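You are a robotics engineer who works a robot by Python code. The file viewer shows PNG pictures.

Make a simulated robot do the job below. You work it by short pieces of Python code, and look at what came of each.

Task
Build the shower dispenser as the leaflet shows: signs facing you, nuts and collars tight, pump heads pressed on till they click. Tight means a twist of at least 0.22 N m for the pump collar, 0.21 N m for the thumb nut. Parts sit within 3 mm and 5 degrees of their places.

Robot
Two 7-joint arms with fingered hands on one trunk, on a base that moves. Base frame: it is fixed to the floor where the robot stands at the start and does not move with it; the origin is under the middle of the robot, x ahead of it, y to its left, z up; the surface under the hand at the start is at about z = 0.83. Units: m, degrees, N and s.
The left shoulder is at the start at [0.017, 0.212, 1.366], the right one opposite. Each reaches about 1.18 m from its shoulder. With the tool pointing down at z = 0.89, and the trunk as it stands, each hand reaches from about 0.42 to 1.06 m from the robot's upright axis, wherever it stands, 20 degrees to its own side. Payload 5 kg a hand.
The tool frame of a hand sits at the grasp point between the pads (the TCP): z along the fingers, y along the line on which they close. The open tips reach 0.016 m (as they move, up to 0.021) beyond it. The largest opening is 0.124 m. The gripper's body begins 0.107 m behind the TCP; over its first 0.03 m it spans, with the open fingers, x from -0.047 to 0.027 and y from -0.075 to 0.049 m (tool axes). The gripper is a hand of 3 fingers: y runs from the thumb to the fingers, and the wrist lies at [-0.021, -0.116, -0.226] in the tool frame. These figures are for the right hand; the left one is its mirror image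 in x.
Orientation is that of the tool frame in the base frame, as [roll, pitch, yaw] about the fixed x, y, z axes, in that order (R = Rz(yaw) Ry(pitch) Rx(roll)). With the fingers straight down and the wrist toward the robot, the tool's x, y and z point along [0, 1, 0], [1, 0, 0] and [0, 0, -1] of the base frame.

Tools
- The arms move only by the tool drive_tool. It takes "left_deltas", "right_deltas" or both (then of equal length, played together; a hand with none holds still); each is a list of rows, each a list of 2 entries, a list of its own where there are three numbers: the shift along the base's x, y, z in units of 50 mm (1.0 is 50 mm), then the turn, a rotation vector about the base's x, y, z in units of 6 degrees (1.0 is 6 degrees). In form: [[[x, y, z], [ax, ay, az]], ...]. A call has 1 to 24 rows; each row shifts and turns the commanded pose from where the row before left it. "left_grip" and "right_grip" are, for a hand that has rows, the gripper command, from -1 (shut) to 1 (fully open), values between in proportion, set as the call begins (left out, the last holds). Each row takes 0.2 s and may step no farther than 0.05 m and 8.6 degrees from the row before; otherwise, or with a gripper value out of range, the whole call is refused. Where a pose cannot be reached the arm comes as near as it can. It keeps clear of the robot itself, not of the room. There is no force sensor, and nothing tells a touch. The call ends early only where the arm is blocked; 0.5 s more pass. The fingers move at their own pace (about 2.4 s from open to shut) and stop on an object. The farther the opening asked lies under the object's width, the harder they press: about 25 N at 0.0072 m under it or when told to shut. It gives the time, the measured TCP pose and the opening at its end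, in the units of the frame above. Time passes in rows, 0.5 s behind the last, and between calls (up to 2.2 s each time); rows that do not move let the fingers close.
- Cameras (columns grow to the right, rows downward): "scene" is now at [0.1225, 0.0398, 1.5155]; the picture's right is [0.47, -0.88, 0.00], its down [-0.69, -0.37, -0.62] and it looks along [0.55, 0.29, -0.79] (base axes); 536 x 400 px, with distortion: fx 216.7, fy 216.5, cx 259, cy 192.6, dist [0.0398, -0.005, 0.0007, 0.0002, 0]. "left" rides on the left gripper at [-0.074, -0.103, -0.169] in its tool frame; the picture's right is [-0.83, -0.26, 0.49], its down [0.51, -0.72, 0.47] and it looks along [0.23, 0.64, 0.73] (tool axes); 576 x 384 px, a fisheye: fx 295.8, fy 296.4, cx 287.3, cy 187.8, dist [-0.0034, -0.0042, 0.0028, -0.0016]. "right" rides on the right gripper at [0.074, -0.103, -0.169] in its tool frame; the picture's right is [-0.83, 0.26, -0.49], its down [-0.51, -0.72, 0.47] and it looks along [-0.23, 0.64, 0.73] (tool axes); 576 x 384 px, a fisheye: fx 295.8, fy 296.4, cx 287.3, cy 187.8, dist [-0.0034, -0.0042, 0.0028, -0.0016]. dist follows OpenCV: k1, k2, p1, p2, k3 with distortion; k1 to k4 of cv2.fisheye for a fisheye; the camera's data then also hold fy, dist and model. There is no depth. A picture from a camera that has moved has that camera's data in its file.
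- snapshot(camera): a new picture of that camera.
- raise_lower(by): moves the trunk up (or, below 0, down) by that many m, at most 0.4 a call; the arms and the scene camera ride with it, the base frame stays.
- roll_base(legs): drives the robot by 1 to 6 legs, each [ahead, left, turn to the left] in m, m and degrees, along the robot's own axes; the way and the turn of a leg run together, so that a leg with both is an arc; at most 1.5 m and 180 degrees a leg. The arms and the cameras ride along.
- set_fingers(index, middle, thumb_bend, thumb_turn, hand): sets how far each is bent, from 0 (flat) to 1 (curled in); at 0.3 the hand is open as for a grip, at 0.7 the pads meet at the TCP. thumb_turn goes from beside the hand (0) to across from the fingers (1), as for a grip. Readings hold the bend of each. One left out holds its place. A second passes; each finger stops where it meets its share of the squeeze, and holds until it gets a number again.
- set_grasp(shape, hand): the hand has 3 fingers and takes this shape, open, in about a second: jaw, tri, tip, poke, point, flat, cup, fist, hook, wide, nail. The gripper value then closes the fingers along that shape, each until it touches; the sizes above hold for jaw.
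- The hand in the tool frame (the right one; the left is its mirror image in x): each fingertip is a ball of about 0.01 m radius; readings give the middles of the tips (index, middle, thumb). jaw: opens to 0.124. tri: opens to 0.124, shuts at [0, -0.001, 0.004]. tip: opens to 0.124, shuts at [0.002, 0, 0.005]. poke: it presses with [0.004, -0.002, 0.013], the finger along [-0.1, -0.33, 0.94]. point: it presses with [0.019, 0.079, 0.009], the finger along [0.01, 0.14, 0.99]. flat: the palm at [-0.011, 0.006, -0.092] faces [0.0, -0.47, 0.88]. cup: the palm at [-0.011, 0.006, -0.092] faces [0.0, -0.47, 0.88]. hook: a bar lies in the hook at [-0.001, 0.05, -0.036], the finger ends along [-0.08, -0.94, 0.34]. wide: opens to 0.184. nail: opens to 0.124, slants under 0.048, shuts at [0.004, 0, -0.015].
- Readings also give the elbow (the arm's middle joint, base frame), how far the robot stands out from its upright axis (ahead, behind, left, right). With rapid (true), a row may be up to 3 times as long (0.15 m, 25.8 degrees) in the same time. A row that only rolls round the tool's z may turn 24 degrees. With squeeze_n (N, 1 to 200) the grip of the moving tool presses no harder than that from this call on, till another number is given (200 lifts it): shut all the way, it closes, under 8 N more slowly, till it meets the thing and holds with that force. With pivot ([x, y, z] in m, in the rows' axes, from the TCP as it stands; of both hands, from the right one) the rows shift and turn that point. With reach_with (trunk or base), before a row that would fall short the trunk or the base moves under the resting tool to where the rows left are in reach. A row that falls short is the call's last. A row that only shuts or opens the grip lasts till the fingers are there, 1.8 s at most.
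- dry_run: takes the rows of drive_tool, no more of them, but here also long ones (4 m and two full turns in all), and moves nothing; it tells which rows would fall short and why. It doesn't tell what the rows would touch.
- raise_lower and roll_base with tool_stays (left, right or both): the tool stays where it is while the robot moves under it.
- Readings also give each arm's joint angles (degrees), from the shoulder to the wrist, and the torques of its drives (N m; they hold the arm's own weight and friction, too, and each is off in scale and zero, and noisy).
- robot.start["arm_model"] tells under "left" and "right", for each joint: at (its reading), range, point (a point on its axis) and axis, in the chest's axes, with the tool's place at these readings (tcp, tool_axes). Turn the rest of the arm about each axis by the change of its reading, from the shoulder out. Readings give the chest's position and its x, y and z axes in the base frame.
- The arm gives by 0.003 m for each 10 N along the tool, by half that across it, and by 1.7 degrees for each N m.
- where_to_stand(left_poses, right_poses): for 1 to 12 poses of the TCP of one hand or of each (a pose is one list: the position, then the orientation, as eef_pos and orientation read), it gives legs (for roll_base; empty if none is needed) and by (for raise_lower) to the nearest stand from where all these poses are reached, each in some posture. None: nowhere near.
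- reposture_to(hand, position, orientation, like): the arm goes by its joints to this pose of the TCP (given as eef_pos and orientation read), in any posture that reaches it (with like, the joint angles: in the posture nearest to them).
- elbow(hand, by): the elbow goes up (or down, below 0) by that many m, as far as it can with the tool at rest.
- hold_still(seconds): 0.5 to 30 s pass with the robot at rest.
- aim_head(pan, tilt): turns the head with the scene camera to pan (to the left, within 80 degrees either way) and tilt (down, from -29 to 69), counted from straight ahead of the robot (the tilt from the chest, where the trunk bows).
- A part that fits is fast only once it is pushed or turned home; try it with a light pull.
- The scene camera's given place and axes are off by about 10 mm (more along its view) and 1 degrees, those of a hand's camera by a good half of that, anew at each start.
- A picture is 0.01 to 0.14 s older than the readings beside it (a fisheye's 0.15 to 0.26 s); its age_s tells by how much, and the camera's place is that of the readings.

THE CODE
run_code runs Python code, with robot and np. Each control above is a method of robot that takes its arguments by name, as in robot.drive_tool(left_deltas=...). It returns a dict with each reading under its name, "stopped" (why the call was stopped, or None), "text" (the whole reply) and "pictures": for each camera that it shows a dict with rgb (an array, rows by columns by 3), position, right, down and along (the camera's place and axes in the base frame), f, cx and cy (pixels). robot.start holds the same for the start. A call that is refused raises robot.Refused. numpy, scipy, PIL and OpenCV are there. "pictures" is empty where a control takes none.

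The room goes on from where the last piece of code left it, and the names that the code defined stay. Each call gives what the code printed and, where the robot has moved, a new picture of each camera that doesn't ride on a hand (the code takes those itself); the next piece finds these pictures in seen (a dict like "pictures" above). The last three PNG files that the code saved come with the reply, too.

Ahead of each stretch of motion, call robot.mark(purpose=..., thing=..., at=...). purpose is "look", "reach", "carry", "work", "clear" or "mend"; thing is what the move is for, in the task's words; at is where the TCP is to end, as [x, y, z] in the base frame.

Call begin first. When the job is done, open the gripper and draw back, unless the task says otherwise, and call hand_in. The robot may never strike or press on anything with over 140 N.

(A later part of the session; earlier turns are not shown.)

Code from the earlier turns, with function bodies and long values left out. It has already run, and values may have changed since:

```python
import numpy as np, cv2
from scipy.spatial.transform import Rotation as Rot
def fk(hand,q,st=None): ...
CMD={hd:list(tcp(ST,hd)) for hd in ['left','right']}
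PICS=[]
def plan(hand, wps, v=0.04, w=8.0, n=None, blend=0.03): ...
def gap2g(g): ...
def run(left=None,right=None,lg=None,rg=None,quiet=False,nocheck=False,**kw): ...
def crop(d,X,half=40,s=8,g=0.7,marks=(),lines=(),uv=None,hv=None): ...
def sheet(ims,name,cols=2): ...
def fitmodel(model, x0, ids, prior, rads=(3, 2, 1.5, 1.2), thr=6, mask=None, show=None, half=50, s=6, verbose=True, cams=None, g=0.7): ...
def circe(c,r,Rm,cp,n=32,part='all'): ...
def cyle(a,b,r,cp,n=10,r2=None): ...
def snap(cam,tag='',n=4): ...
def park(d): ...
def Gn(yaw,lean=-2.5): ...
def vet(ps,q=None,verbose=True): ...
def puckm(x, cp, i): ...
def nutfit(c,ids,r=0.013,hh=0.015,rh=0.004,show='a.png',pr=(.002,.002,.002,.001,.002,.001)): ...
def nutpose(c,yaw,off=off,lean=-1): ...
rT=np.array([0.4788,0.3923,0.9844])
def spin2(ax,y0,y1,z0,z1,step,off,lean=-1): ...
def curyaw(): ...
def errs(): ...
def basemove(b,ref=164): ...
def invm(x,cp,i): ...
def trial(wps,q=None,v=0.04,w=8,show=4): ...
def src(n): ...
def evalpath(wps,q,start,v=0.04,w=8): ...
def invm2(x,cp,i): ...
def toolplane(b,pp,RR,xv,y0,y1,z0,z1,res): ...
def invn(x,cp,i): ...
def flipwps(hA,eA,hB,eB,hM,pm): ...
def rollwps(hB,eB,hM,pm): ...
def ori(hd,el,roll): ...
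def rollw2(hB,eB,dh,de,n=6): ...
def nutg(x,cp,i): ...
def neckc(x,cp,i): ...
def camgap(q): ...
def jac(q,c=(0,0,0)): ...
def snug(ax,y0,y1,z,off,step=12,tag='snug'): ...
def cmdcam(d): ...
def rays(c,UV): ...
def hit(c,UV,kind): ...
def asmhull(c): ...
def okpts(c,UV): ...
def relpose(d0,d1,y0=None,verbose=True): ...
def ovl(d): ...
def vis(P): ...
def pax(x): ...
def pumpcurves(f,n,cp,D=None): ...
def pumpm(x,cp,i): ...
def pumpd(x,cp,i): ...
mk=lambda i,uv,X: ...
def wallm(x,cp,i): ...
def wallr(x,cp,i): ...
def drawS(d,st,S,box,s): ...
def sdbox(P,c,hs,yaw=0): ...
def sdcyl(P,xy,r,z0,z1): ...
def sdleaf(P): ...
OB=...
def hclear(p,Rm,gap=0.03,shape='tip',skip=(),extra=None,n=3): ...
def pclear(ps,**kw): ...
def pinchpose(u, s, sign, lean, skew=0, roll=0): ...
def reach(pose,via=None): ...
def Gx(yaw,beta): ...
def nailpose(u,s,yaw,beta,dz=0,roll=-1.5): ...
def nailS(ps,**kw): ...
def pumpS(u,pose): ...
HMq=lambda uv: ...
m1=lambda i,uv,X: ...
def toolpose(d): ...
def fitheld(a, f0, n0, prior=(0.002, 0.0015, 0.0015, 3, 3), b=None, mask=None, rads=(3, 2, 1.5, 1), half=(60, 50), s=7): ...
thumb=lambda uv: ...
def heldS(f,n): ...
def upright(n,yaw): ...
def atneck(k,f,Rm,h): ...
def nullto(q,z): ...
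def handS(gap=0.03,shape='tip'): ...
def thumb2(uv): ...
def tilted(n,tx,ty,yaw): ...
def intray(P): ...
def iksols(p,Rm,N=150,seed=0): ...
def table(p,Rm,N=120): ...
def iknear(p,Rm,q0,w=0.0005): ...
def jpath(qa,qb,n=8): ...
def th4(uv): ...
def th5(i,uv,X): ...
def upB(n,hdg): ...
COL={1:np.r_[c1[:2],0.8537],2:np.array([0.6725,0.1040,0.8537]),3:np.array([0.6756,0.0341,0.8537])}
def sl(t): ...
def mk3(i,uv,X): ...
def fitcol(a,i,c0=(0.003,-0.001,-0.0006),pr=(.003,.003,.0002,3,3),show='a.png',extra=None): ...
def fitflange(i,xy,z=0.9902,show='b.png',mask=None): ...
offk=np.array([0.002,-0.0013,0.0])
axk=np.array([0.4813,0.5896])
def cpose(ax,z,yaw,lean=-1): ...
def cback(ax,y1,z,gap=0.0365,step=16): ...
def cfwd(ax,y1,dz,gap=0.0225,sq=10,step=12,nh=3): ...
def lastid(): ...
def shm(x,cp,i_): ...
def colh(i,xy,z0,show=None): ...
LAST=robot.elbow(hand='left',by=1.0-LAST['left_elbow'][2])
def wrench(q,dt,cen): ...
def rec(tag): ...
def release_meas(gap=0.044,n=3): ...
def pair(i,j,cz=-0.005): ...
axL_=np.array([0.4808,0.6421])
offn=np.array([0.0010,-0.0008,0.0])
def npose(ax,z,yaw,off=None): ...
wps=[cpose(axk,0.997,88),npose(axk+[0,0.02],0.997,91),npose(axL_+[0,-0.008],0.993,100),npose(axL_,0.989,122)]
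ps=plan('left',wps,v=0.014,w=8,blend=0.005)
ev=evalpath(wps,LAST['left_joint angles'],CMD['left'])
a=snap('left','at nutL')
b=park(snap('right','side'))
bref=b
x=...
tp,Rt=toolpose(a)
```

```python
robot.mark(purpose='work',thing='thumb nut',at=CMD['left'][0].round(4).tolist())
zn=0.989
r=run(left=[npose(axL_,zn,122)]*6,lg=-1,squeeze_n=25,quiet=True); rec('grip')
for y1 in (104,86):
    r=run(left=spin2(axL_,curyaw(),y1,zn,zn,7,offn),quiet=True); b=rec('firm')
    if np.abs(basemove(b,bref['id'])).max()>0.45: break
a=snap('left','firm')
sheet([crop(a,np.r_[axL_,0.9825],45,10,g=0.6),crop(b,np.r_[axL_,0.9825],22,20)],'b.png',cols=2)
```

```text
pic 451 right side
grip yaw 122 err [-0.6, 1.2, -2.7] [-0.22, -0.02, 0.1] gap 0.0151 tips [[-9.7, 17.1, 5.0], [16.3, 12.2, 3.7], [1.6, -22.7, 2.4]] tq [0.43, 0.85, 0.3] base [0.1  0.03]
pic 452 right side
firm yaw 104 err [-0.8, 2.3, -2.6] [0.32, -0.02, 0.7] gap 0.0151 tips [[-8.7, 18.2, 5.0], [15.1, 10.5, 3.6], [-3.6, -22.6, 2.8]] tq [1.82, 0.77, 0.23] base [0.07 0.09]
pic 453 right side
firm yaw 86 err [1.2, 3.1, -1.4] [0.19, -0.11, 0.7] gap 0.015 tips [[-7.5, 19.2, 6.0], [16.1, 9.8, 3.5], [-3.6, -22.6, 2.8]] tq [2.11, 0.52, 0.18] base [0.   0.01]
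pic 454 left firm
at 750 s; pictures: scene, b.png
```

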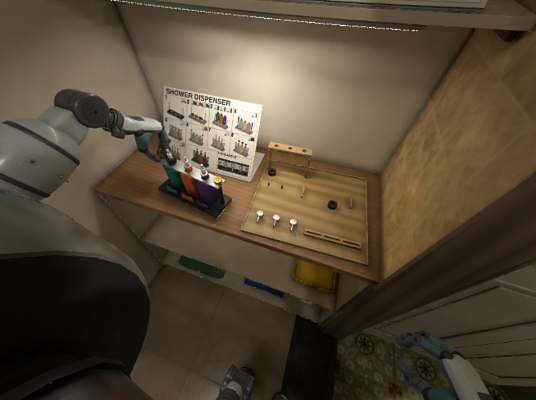

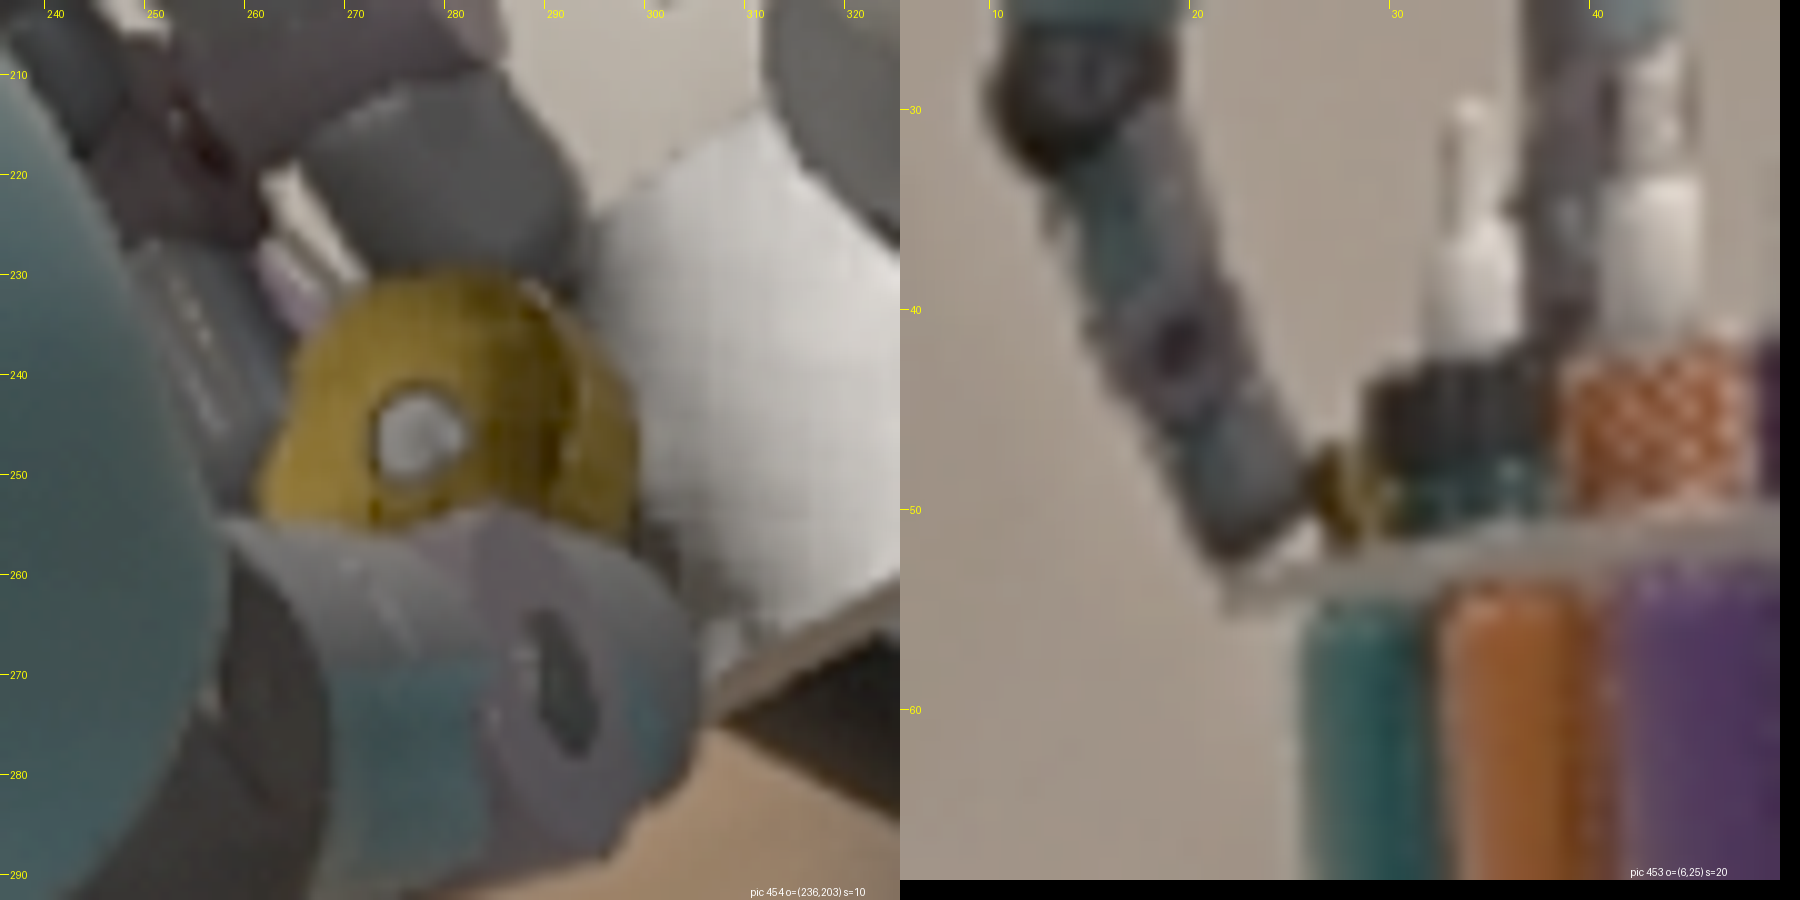

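```python
r=run(left=spin2(axL_,curyaw(),68,zn,zn,7,offn),quiet=True); b=rec('firm')
a0,a1=release_meas(0.040)
print(errs(),LAST['left_fingertips'])
pair(a0['id'],a1['id'])
try: print(relpose(a0,a1))
except Exception as ex: print('relpose',ex)
sheet([crop(a0,np.r_[axL_,0.9825],45,10,g=0.6),crop(a1,np.r_[axL_,0.9825],45,10,g=0.6)],'b.png',cols=2)
```

```text
pic 455 right side
firm yaw 68 err [2.5, 5.0, -2.5] [0.12, -0.8, 1.5] gap 0.0144 tips [[-6.0, 21.4, 6.1], [14.0, 8.9, 3.0], [2.8, -20.5, 2.3]] tq [3.25, -0.98, 0.34] base [0.09 0.04]
pic 456 left loaded
pic 457 left unloaded
ori [178.3  -0.4  69.5] [178.8   0.2  68.3] dp [-2.2 -5.3  0.1] dq [ 0.2  0.3 -0.4 -0.2  0.9 -0.6 -0.7]
dtq [-3.28 -3.83 -4.46  4.63  2.47 -1.81  0.09] Fx,Fy,Mz [-5.24 -9.96 -0.51]
(array([ 0.3, -0.3, -2.4]), array([-0.26, -0.11,  0.3 ])) [[-0.0079, 0.0297, 0.0053], [0.0149, 0.0299, 0.0037], [-0.0011, -0.0307, 0.003]]
456 457 dt [-3.28 -3.83 -4.46  4.63  2.47 -1.81  0.09] dq [-0.2 -0.3  0.4  0.2 -0.9  0.6  0.7] 
    F [ -4.7 -10.4  -1.3] M [ 0.   -0.   -0.53] sdMz 0.13
456 -> 457 mm [-1.76 -4.94 -0.36] deg [-0.24  0.63 -1.04] sd 0.049 {'leaf': 83, 'floor': 18, 'tray': 15} med 0.03
[-1.7555 -4.9364 -0.3633 -0.2394  0.6278 -1.0376]
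at 754 s; pictures: scene, b.png
```

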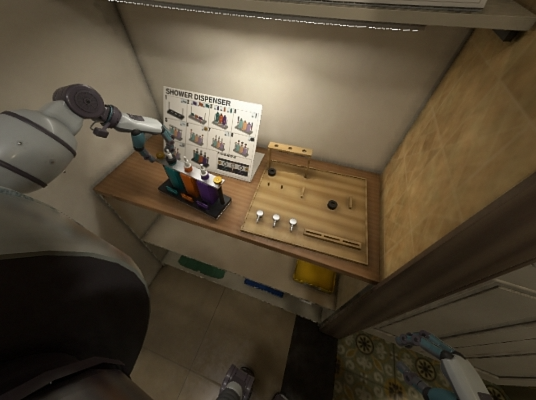

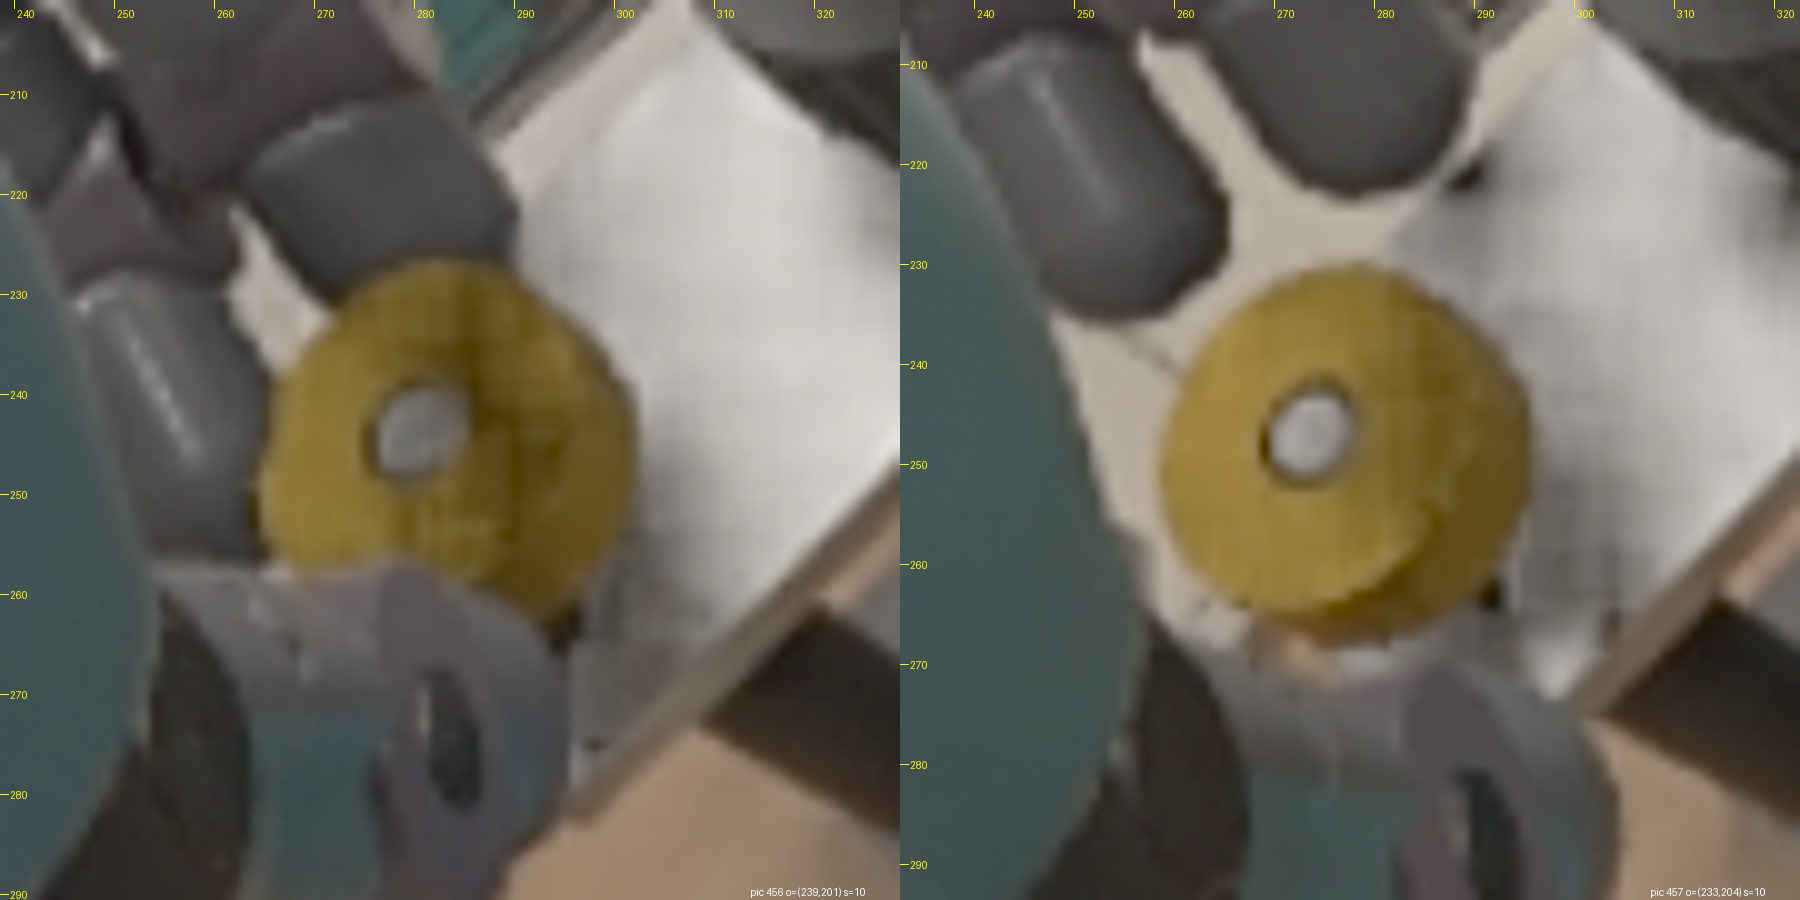

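```python
del OB['col2']
COL[3]=np.array([0.6744,0.0336,0.8537])
offg=np.array([0.0025,-0.0012,0.0])
pgc,Rgc=nutpose(np.r_[COL[3][:2],0.8531],92,off=offg)
phc=pgc+[0,0,0.045]
p0,R0=CMD['left']; p0=p0.copy()
wps=[(p0+[0,0,0.035],R0),(p0+[0.012,-0.015,0.085],Gn(72,-1)),(np.array([0.56,0.42,1.085]),Gn(82,-1)),(np.array([0.65,0.14,1.0]),Gn(90,-1)),(pgc+[-0.004,0.012,0.08],Rgc),(phc,Rgc)]
ps=plan('left',wps)
print(pclear(ps,gap=0.042,shape='jaw'))
ev=evalpath(wps,LAST['left_joint angles'],CMD['left']); print(ev[0],ev[1][-1].round())
robot.mark(purpose='reach',thing='pump collar',at=pgc.round(4).tolist())
if vet(ps):
    r=run(left=ps+[ps[-1]],lg=gap2g(0.044))
    print(LAST['left_joint angles'])
    a=snap('left','hover col3')
    x3=fitmodel(puckm,np.r_[COL[3],0.0166,0.0155,0.0075],[lastid()],prior=np.array([.003,.003,.00005,.0003,.0003,.0003]),mask=mk3,rads=(3,2,1.5,1),thr=3,show='a.png',half=28,s=12)
```

```text
[(0.0099, 'nutL', 5, 0), (0.0187, 'plate', 5, 0), (0.0202, 'colL', 0, 0), (0.0238, 'bottles', 5, 0)]
{'marg': np.float64(19.0), 'q6': np.float64(65.0), 'elb': (np.float64(1.0), np.float64(1.24)), 'err': np.float64(0.0), 'cl': array([0.08, 0.12, 0.08, 0.08]), 'trav': np.float64(447.0), 'n': 21} [ 43.  23. -47. 106.  11. -86.  51.]
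rows 21 clear asm/shelf/wall/table [0.081 0.122 0.085 0.076] err 0.0 margin [ 53.  46. 100.  19.  83.  24. 121.] end [ 43.  23. -47. 106.  11. -86.  51.] [0.28 0.37 1.  ]
left t 758.3 pos [0.6767 0.0283 0.8957] err mm [ 1.  -2.8 -2.4] ori [179.2, 0.2, 92.1] err [-0.21  0.19  0.1 ] gap 0.0437 elbow [0.2824, 0.3679, 0.9986]
[42.7, 22.4, -46.6, 105.1, 10.4, -85.8, 50.4]
pic 458 left hover col3
fit [0.6739 0.0335 0.8537 0.0167 0.0156 0.0075] 
 sd [0.0001 0.0001 0.     0.0001 0.0003 0.0001] n [38] med px 0.07
at 758 s; pictures: scene, a.png
```

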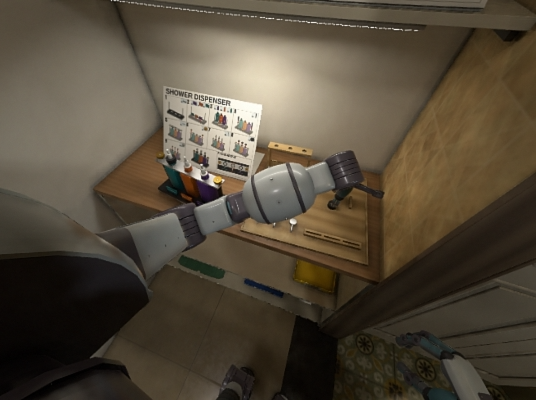

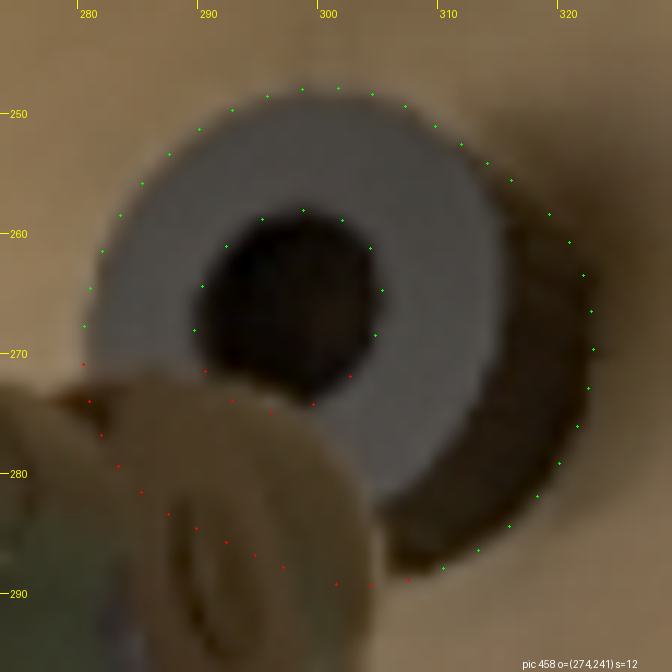

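```python
e=errs()[0]/1000
pgc,Rgc=nutpose(np.r_[0.6742,0.0335,0.8533],92,off=offg)
pc=pgc-e*[0.7,0.7,0.8]
p0=CMD['left'][0].copy()
ps=[(p0+(pc-p0)*t,Rgc) for t in (0.25,0.52,0.75,0.9,0.97,1.0)]
r=run(left=ps,lg=gap2g(0.040))
d=np.array(LAST['left_eef_pos'])-pgc; print(d)
pc2=pc-d*[0.5,0.5,0.7] if np.abs(d).max()>0.0012 else pc
r=run(left=[(pc2,Rgc)]*4,lg=gap2g(0.0245),squeeze_n=9)
print(LAST['left_fingertips'],LAST['left_finger_gap'])
a0=snap('left','grip col3'); ztop=0.8537-LAST['left_eef_pos'][2]
robot.mark(purpose='carry',thing='pump collar',at=[0.480,0.517,1.0])
ps=[(pc2+np.array(d),Rgc) for d in [(0,0,0.006),(0,0,0.017),(-0.001,0.002,0.034),(-0.003,0.006,0.05),(-0.003,0.006,0.05)]]
r=run(left=ps)
print(LAST['left_fingertips'],LAST['left_finger_gap'])
a=snap('left','lift col3')
xc=fitcol(a,lastid(),c0=(0.002,-0.001,-ztop))
```

```text
left t 759.6 pos [0.676  0.033  0.8551] err mm [ 1.2 -0.  -0.1] ori [179.2, 0.3, 92.1] err [-0.31  0.19  0.1 ] gap 0.0407 elbow [0.2676, 0.3736, 0.9905]
[0.0005 0.002  0.0018]
left t 760.9 pos [0.6737 0.0323 0.8548] err mm [-0.8  0.3  0.8] ori [179.4, 0.3, 92.0] err [-0.31  0.39 -0.  ] gap 0.0275 elbow [0.2676, 0.3736, 0.9905]
[[-0.0091, 0.0203, 0.0049], [0.0149, 0.021, 0.0045], [0.0003, -0.0264, 0.0033]] 0.0275
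pic 459 left grip col3
left t 762.4 pos [0.6717 0.0385 0.9025] err mm [ 0.2  0.5 -1.5] ori [178.9, -0.1, 92.0] err [ 0.1 -0.1 -0. ] gap 0.0265 elbow [0.2761, 0.3787, 1.0002]
[[-0.0088, 0.021, 0.0054], [0.0166, 0.0218, 0.0049], [0.0, -0.0252, 0.0031]] 0.0265
pic 460 left lift col3
fit [ 0.0022 -0.0008  0.001   0.9473  1.1783] 
 sd [0.0001 0.0002 0.0002 0.7585 0.7225] n [62] med px 0.16
at 762 s; pictures: scene, a.png
```

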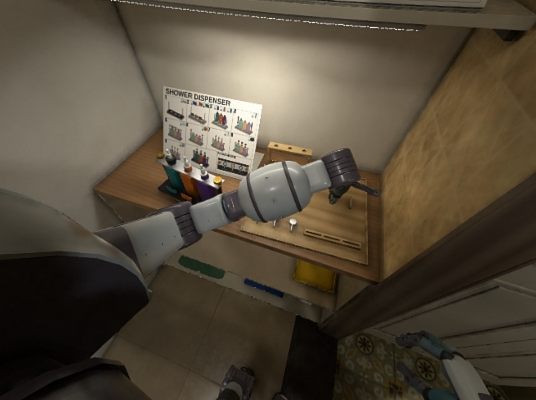

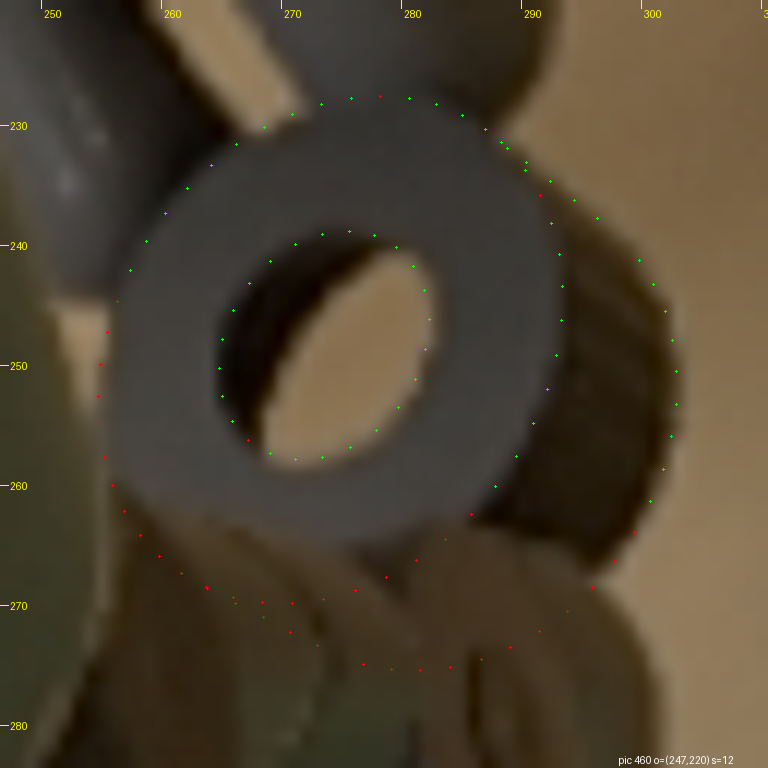

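```python
offh=np.array([0.0020,-0.0012,0.001])
ax1=np.array([0.4805,0.5172])
ph,Rh=nutpose(np.r_[ax1,1.054],138,off=offh)
wps=[(np.array([0.635,0.15,1.01]),Gn(104,-1)),(np.array([0.55,0.39,1.09]),Gn(126,-1)),(ph+[0.008,-0.012,0.025],Rh),(ph,Rh)]
ps=plan('left',wps)
print(pclear(ps,gap=0.03,shape='jaw',extra=np.array([[0.0025,0,0.003,0.017]])))
ev=evalpath(wps,LAST['left_joint angles'],CMD['left']); print(ev[0],ev[1][-1].round())
if vet(ps):
    r=run(left=ps+[ps[-1]])
    print(LAST['left_joint angles'],LAST['left_fingertips'])
    a=snap('left','col hover orange'); ia=lastid(); b=park(snap('right','side'))
    xf=fitflange(ia,ax1)
    xc=fitcol(a,ia,c0=(0.002,-0.001,0.0012))
    tp,Rt=toolpose(a); print('collar top',tp+Rt@xc[:3],'flange',xf)
```

```text
[(0.007, 'pumpM', 21, 16), (0.0357, 'pumpL', 16, 16), (0.0379, 'col3', 21, 0), (0.0417, 'pumpR', 5, 14)]
{'marg': np.float64(6.0), 'q6': np.float64(89.0), 'elb': (np.float64(1.0), np.float64(1.11)), 'err': np.float64(0.0), 'cl': array([0.08, 0.14, 0.14, 0.08]), 'trav': np.float64(222.0), 'n': 16} [   3.   56.   14.  132.   29. -102.   65.]
rows 17 clear asm/shelf/wall/table [0.085 0.14  0.138 0.078] err 0.0 margin [ 69.  47. 101.  12. 134.   6. 106.] end [   3.   56.   14.  132.   28. -103.   65.] [0.02 0.61 1.1 ]
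left t 766.3 pos [0.4829 0.518  1.0525] err mm [ 0.1  1.3 -2.5] ori [178.7, -0.1, 138.3] err [ 0.29 -0.13  0.3 ] gap 0.0262 elbow [0.0096, 0.6298, 1.1317]
[0.7, 60.0, 13.4, 131.4, 30.1, -100.0, 69.0] [[-0.0092, 0.0201, 0.0046], [0.016, 0.0206, 0.0046], [0.0007, -0.0276, 0.0032]]
pic 461 left col hover orange
pic 462 right side
fit [0.4816 0.5163 0.9902 0.0123] 
 sd [0.0002 0.0002 0.0001 0.0001] n [33] med px 0.14
fit [ 0.0039 -0.0012  0.0012  0.3307 -0.9379] 
 sd [0.0001 0.0002 0.0002 0.9399 0.7246] n [58] med px 0.14
collar top [0.4794 0.5198 1.0511] flange [0.4816 0.5163 0.9902 0.0123]
at 766 s; pictures: scene, b.png, a.png
```

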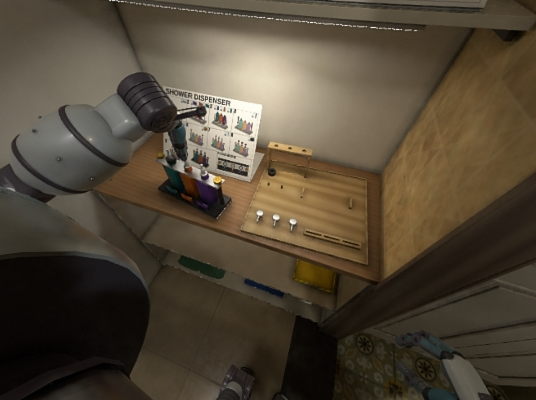

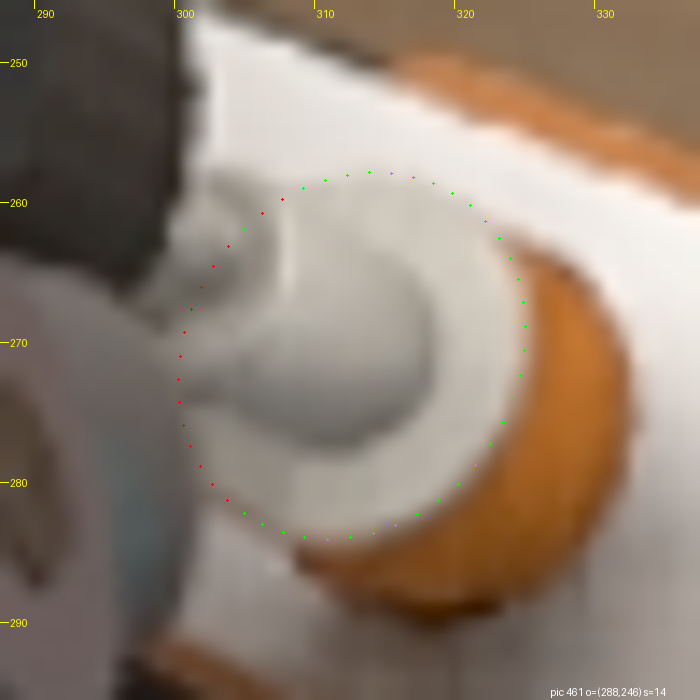

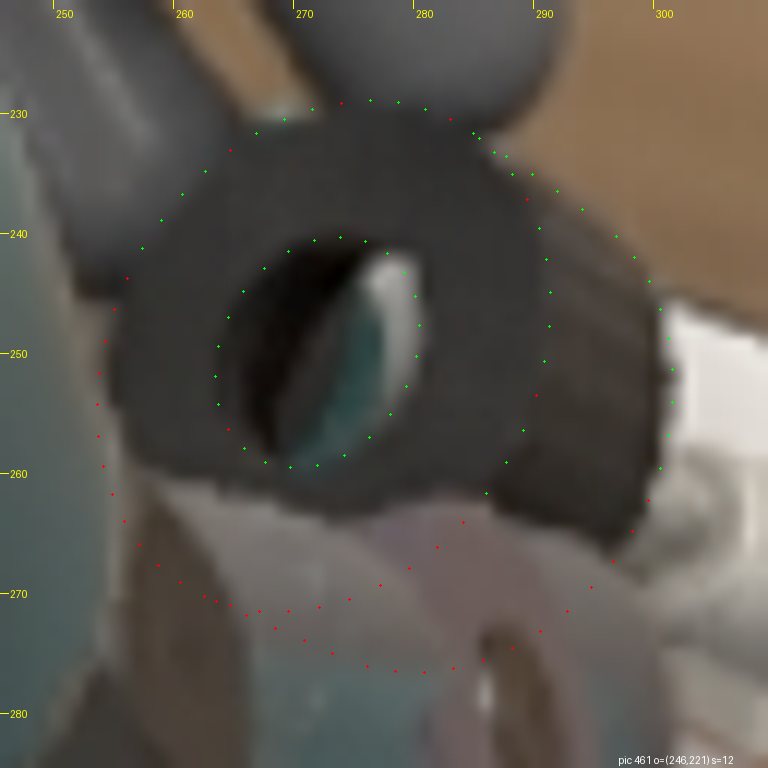

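```python
LAST=robot.elbow(hand='left',by=0.975-LAST['left_elbow'][2]); print(LAST['left_elbow'],LAST['left_joint angles'],errs())
def tcpnow(): return np.array(LAST['left_eef_pos']),Rot.from_euler('xyz',LAST['left_orientation'],degrees=True).as_matrix()
pn,Rn=tcpnow(); ctop=pn+Rn@xc[:3]; d=np.r_[xf[:2]-ctop[:2],0]; print(ctop,d)
p0,Rh=CMD['left']; p0=p0.copy(); DZ=ctop[2]-1.021
ps=[(p0+d*w+[0,0,-DZ*t],Rh) for w,t in ((0.8,0.06),(1,0.3),(1,0.62),(1,0.87),(1,1),(1,1))]
r=run(left=ps)
a=snap('left','col on stem'); ia=lastid()
def fitstem(i,xy,show='b.png',z=1.029):
    def m(x,cp,i_): return [circe(np.r_[x[:2],z],0.0034,np.eye(3),cp,n=24)]+cyle(np.r_[x[:2],z],np.r_[x[:2],z-0.006],0.0034,cp,n=4)
    return fitmodel(m,np.array(xy),[i],prior=np.array([.002,.002]),mask=lambda i_,uv,X:uv[:,0]>255,rads=(3,2,1.5,1),thr=3,show=show,half=20,s=16)
xs=fitstem(ia,xf[:2])
xc=fitcol(a,ia,c0=xc[:3],extra=lambda uv:np.hypot(uv[:,0]-272,uv[:,1]-249)>14)
tp,Rt=toolpose(a); print('collar top',tp+Rt@xc[:3],'stem',xs)
```

```text
[0.0644, 0.4885, 0.9772] [12.2, 33.9, 20.0, 131.4, 11.7, -110.7, 40.9] (array([-0.1,  1.3, -2.2]), array([ 0.22, -0.2 ,  0.3 ]))
[0.479  0.5197 1.0516] [ 0.0026 -0.0034  0.    ]
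left t 769.7 pos [0.4858 0.5131 1.0212] err mm [ 0.5 -0.2 -3.3] ori [178.7, -0.1, 138.3] err [ 0.29 -0.13  0.3 ] gap 0.0257 elbow [0.046, 0.4746, 0.9647]
pic 463 left col on stem
fit [0.4809 0.5148] 
 sd [0.0001 0.0001] n [31] med px 0.24
fit [ 0.004  -0.0011  0.0012 -0.3025 -1.9933] 
 sd [0.0001 0.0003 0.0002 1.2886 0.8004] n [37] med px 0.16
collar top [0.4815 0.5148 1.0203] stem [0.4809 0.5148]
at 770 s; pictures: scene, b.png, a.png
```

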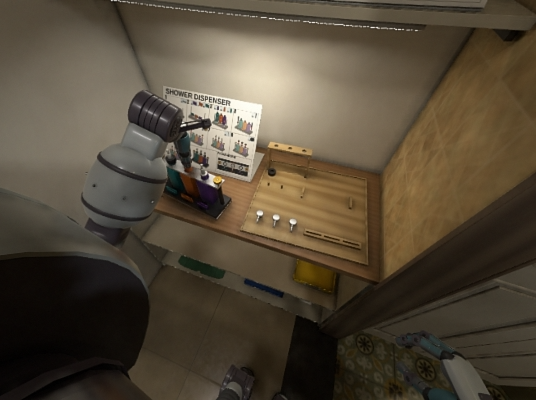

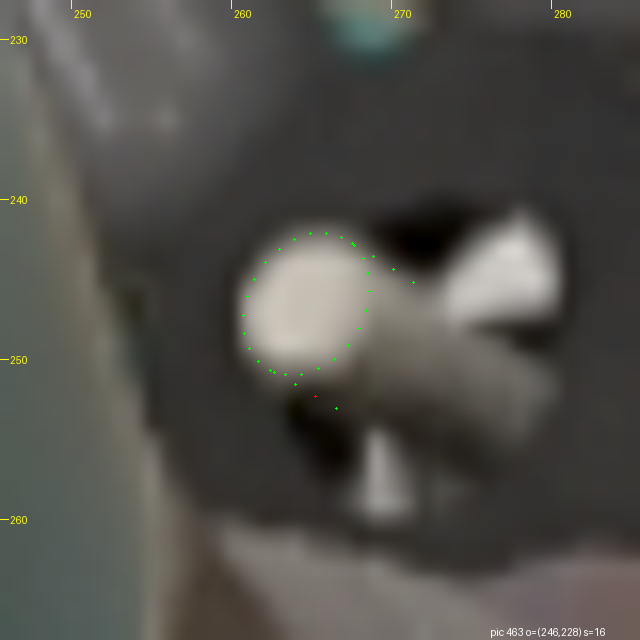

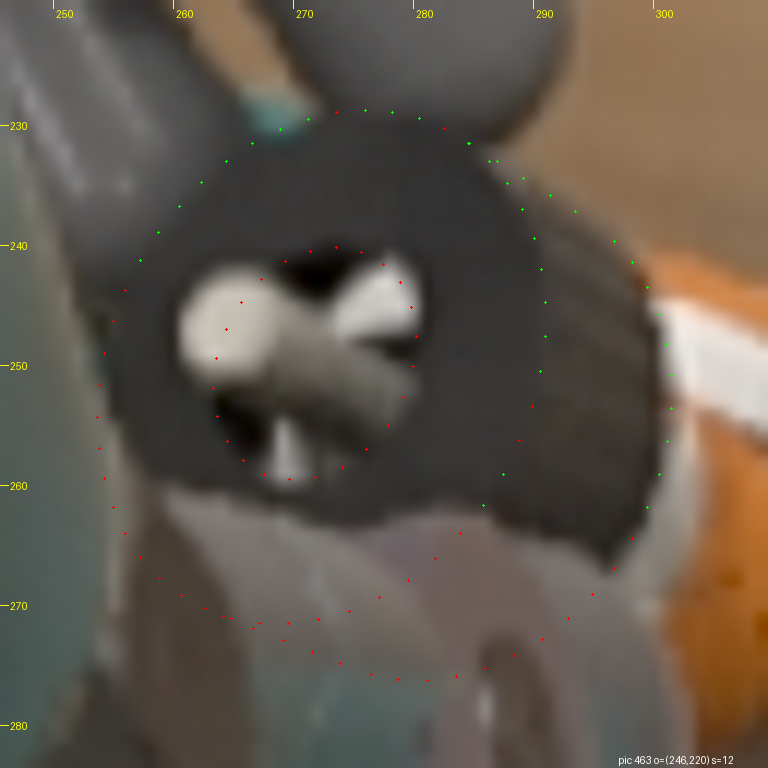

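```python
p0,Rh=CMD['left']; p0=p0.copy()
d=np.array([-0.0007,0.0003,0])
robot.mark(purpose='work',thing='pump collar',at=[0.481,0.516,0.995])
ps=[(p0+d+[0,0,-dz],Rh) for dz in (0.003,0.006,0.009,0.012,0.015,0.018,0.018)]
r=run(left=ps)
print(LAST['left_fingertips'])
a=snap('left','col on neck'); ia=lastid(); b=park(snap('right','side'))
print(colh(ia,np.array([0.4808,0.5153]),1.0045,show='a.png'))
X=np.r_[ax1,1.003]
sheet([crop(a,X,36,13,g=0.55),crop(b,X,24,20)],'b.png',cols=2)
```

```text
left t 771.6 pos [0.4844 0.514  1.004 ] err mm [-0.2  0.4 -2.5] ori [178.7, -0.1, 138.3] err [ 0.29 -0.13  0.3 ] gap 0.0257 elbow [0.0364, 0.4719, 0.964]
[[-0.0083, 0.0199, 0.0049], [0.0152, 0.0212, 0.0045], [0.0001, -0.0262, 0.0031]]
pic 464 left col on neck
pic 465 right side
[0.4805 0.5148 1.0056]
at 772 s; pictures: scene, a.png, b.png
```

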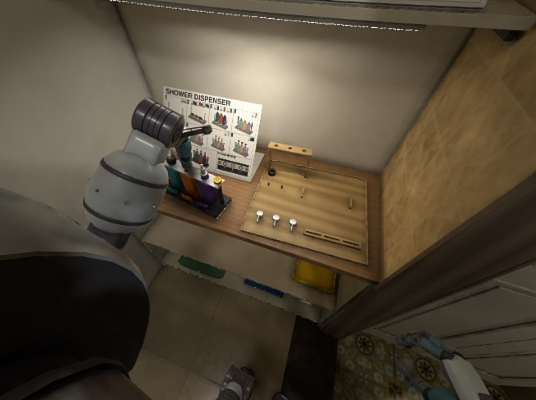

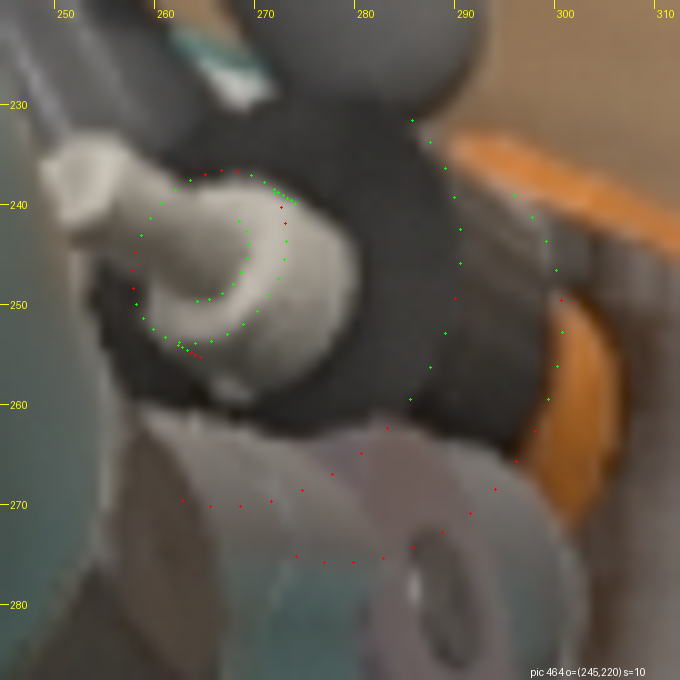

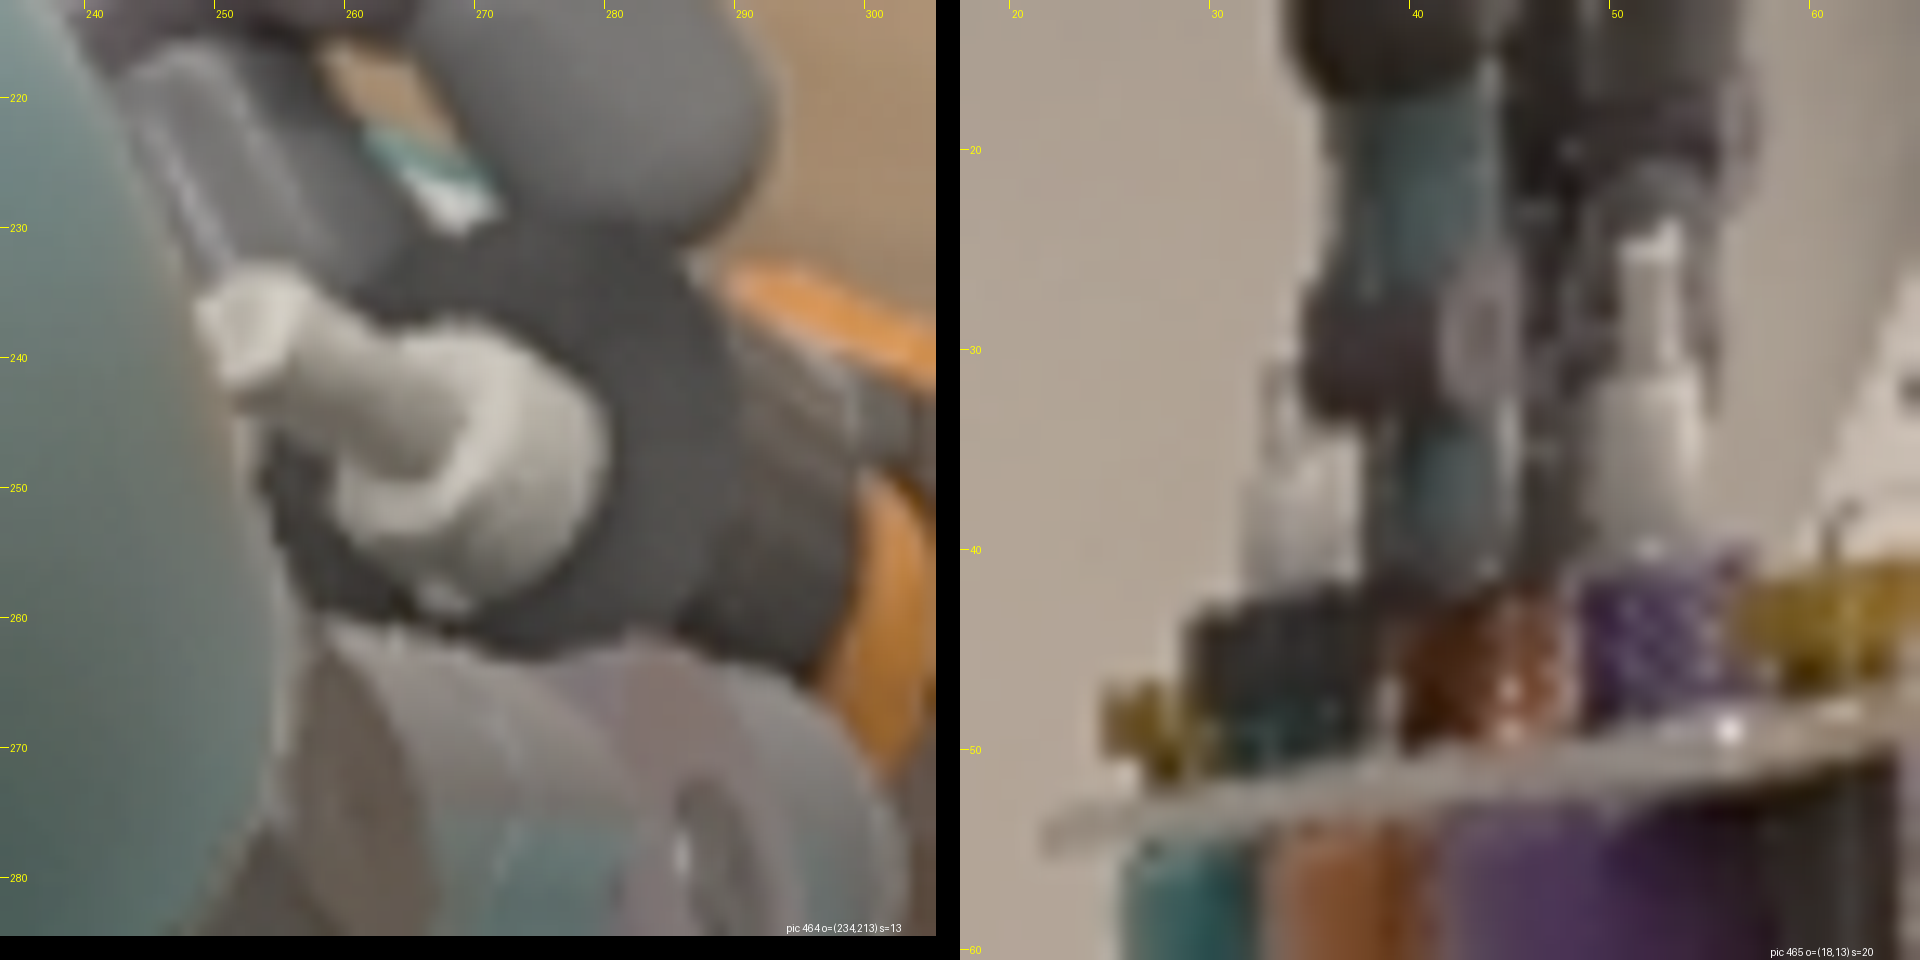

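```python
axk=np.array([0.4807,0.5157]); offk=np.array([0.003,-0.0012,0.0])
ev=evalpath([cpose(axk,1.004,y) for y in (120,105,90,75,60,45,27)],LAST['left_joint angles'],CMD['left']); print(ev[0],ev[1][-1].round(),camgap(ev[1][-1]))
cfwd(axk,28,-0.003,nh=1)
offk=np.array([0.002,-0.0013,0.0]); zt=1.0015; zc=1.0047
cback(axk,138,zt)
a=snap('left','back'); x=colh(lastid(),axk,zc,show='a.png'); print(x); zc=x[2]
cfwd(axk,28,-0.0016)
zt-=0.0009
cback(axk,138,zt)
a=snap('left','back'); x=colh(lastid(),axk,zc-0.0008,show='b.png'); print(x); zc=x[2]
```

```text
{'marg': np.float64(12.0), 'q6': np.float64(83.0), 'elb': (np.float64(0.97), np.float64(1.08)), 'err': np.float64(0.0), 'cl': array([0.12, 0.14, 0.15, 0.2 ]), 'trav': np.float64(281.0), 'n': 16} [  6.  52.  22. 106.  89. -92. -56.] (0.056, -0.096)
 fwd end err [0.3, -0.0, -0.9] [0.28, -0.31, 0.3] gap 0.0255 tips [[-9.1, 19.2, 5.3], [13.8, 21.0, 4.2], [-0.4, -25.4, 3.9]] tq [0.85, 0.52, 0.15] elb 1.083
left t 777.7 pos [0.4838 0.5157 1.0013] err mm [ 0.7  0.4 -0.2] ori [179.0, 0.2, 138.4] err [-0.13 -0.15  0.4 ] gap 0.0347 elbow [0.0269, 0.4821, 0.9696]
pic 466 left back
[0.481  0.5168 1.0055]
 fwd end err [-0.5, 0.9, -1.3] [0.23, -0.22, 0.2] gap 0.0252 tips [[-7.9, 19.8, 4.6], [15.3, 21.4, 3.7], [-2.7, -25.0, 2.8]] tq [1.11, 1.61, 0.15] elb 1.0965
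left t 784.7 pos [0.4826 0.5161 0.9978] err mm [-0.5  0.8 -2.8] ori [178.9, 0.3, 138.2] err [-0.13 -0.29  0.2 ] gap 0.0365 elbow [0.0185, 0.4941, 0.978]
pic 467 left back
[0.4794 0.5175 1.0029]
at 785 s; pictures: scene, a.png, b.png
```

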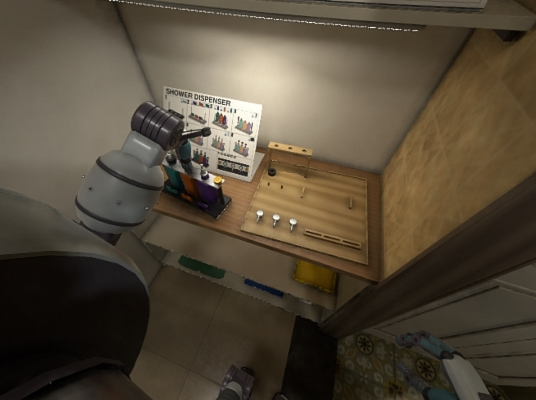

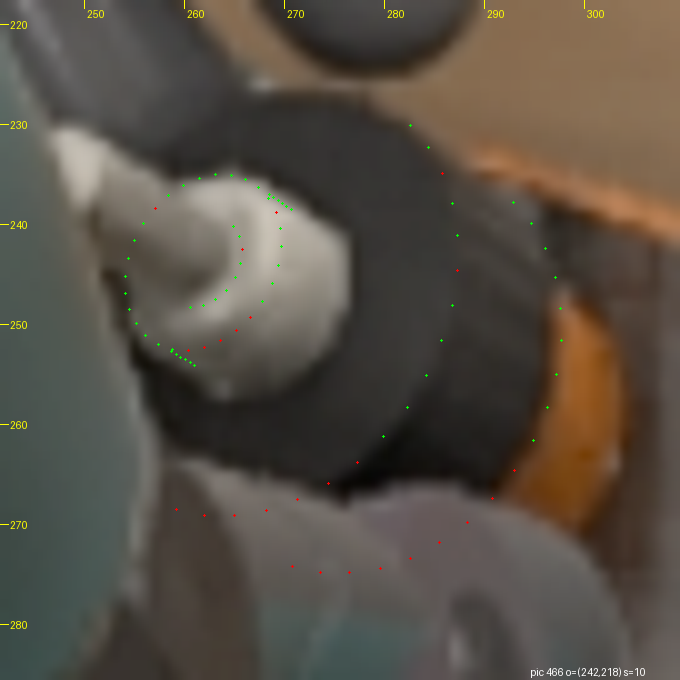

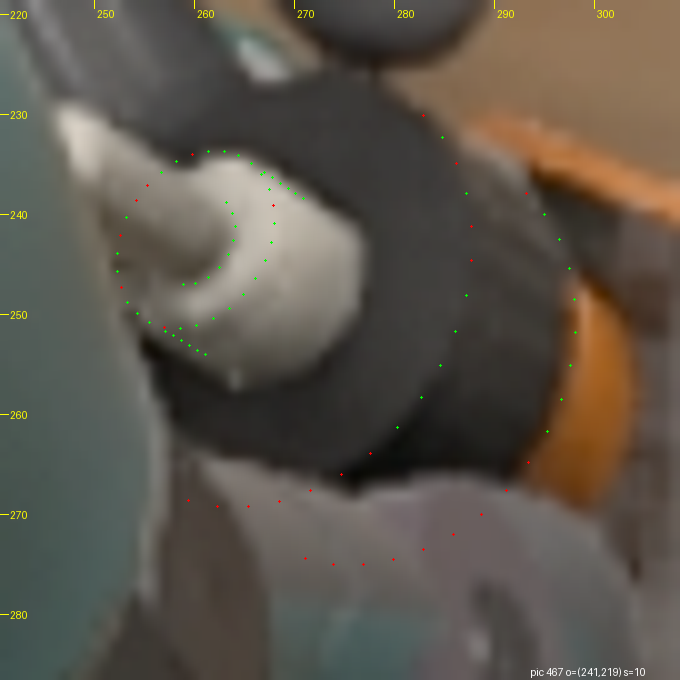

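```python
axk=np.array([0.4804,0.5163]); zc=1.0035
def spin_down(axk,yhi,ylo,zc,zt,zstop=0.9964,nmax=9):
    per=0.003*(yhi-ylo)/360
    for k in range(nmax):
        cfwd(axk,ylo,-0.001)
        drag=LAST['left_fingertips'][2][0]
        zt=max(zt-per,0.9935)
        cback(axk,yhi,zt,gap=0.0365 if abs(drag)<0.004 else 0.043)
        a=snap('left','back'); x=colh(lastid(),axk,zc-per,show='b.png')
        zc=0.5*(zc-per)+0.5*x[2]; print(x,'zc %.4f'%zc)
        if abs(drag)>0.004 or zc<zstop or np.abs(errs()[0][:2]).max()>3.5: break
    return zc,zt
zc,zt=spin_down(axk,138,28,zc,zt)
```

```text
fwd end err [-0.0, 2.2, -1.9] [-0.04, -0.36, 0.1] gap 0.0261 tips [[-7.9, 20.4, 4.4], [16.1, 21.2, 3.4], [-0.3, -23.5, 3.8]] tq [1.45, 1.18, 0.08] elb 1.102
left t 792.1 pos [0.4827 0.5158 0.9966] err mm [-0.1 -0.1 -3.1] ori [178.8, -0.1, 138.2] err [ 0.22 -0.06  0.2 ] gap 0.0354 elbow [0.0136, 0.5054, 0.9877]
pic 468 left back
[0.4803 0.5174 1.0019] zc 1.0022
 fwd end err [-1.0, 1.7, -4.6] [0.0, 0.0, 0.3] gap 0.0283 tips [[-7.7, 22.5, 4.7], [16.0, 22.2, 3.9], [-0.6, -24.2, 3.1]] tq [1.4, 1.44, 0.15] elb 1.1185
left t 798.9 pos [0.4831 0.5163 0.9972] err mm [ 0.3  0.4 -1.6] ori [178.8, 0.1, 137.9] err [ 0.08 -0.21 -0.1 ] gap 0.0351 elbow [0.0091, 0.5222, 0.9974]
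pic 469 left back
[0.4792 0.5171 1.0008] zc 1.0011
 fwd end err [0.2, 1.4, -2.9] [-0.04, -0.36, -0.2] gap 0.0256 tips [[-7.9, 21.0, 5.3], [15.7, 21.0, 3.7], [-0.7, -23.9, 2.8]] tq [1.05, 0.75, 0.16] elb 1.1293
left t 805.9 pos [0.4842 0.5174 0.9954] err mm [ 1.4  1.5 -2.5] ori [178.7, 0.0, 137.8] err [ 0.22 -0.2  -0.2 ] gap 0.0354 elbow [0.0043, 0.5316, 1.0104]
pic 470 left back
[0.4789 0.5182 1.0002] zc 1.0002
 fwd end err [-0.0, 1.1, -3.3] [0.09, -0.18, -0.1] gap 0.0276 tips [[-8.1, 21.0, 5.5], [15.9, 21.7, 4.8], [-1.4, -24.9, 3.3]] tq [1.35, 1.4, 0.03] elb 1.1437
left t 813.1 pos [0.4833 0.5175 0.9927] err mm [ 0.5  1.6 -4.3] ori [178.8, 0.2, 138.3] err [ 0.02 -0.28  0.3 ] gap 0.0356 elbow [0.002, 0.5523, 1.0287]
pic 471 left back
[0.4798 0.5178 0.999 ] zc 0.9992
 fwd end err [-0.5, 2.9, -2.8] [0.05, -0.31, -0.0] gap 0.0264 tips [[-8.1, 21.4, 5.2], [16.5, 21.0, 3.8], [0.4, -25.2, 3.1]] tq [1.59, 0.85, 0.23] elb 1.1659
left t 820.5 pos [0.4837 0.5168 0.9937] err mm [ 0.9  0.9 -2.3] ori [178.8, 0.2, 137.9] err [ 0.01 -0.28 -0.1 ] gap 0.0379 elbow [-0.0022, 0.5678, 1.0449]
pic 472 left back
[0.48   0.5177 0.9976] zc 0.9979
 fwd end err [-0.4, 2.0, -2.5] [0.09, 0.05, -0.1] gap 0.0264 tips [[-8.6, 21.0, 4.6], [16.5, 22.0, 4.2], [-1.7, -24.7, 3.1]] tq [1.13, 1.39, 0.05] elb 1.1842
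left t 827.7 pos [0.4825 0.5189 0.9924] err mm [-0.3  3.  -2.7] ori [178.9, 0.2, 138.0] err [-0.06 -0.22  0.  ] gap 0.0365 elbow [-0.0039, 0.5842, 1.0671]
pic 473 left back
[0.4803 0.5189 0.9934] zc 0.9952
at 828 s; pictures: scene, b.png
```

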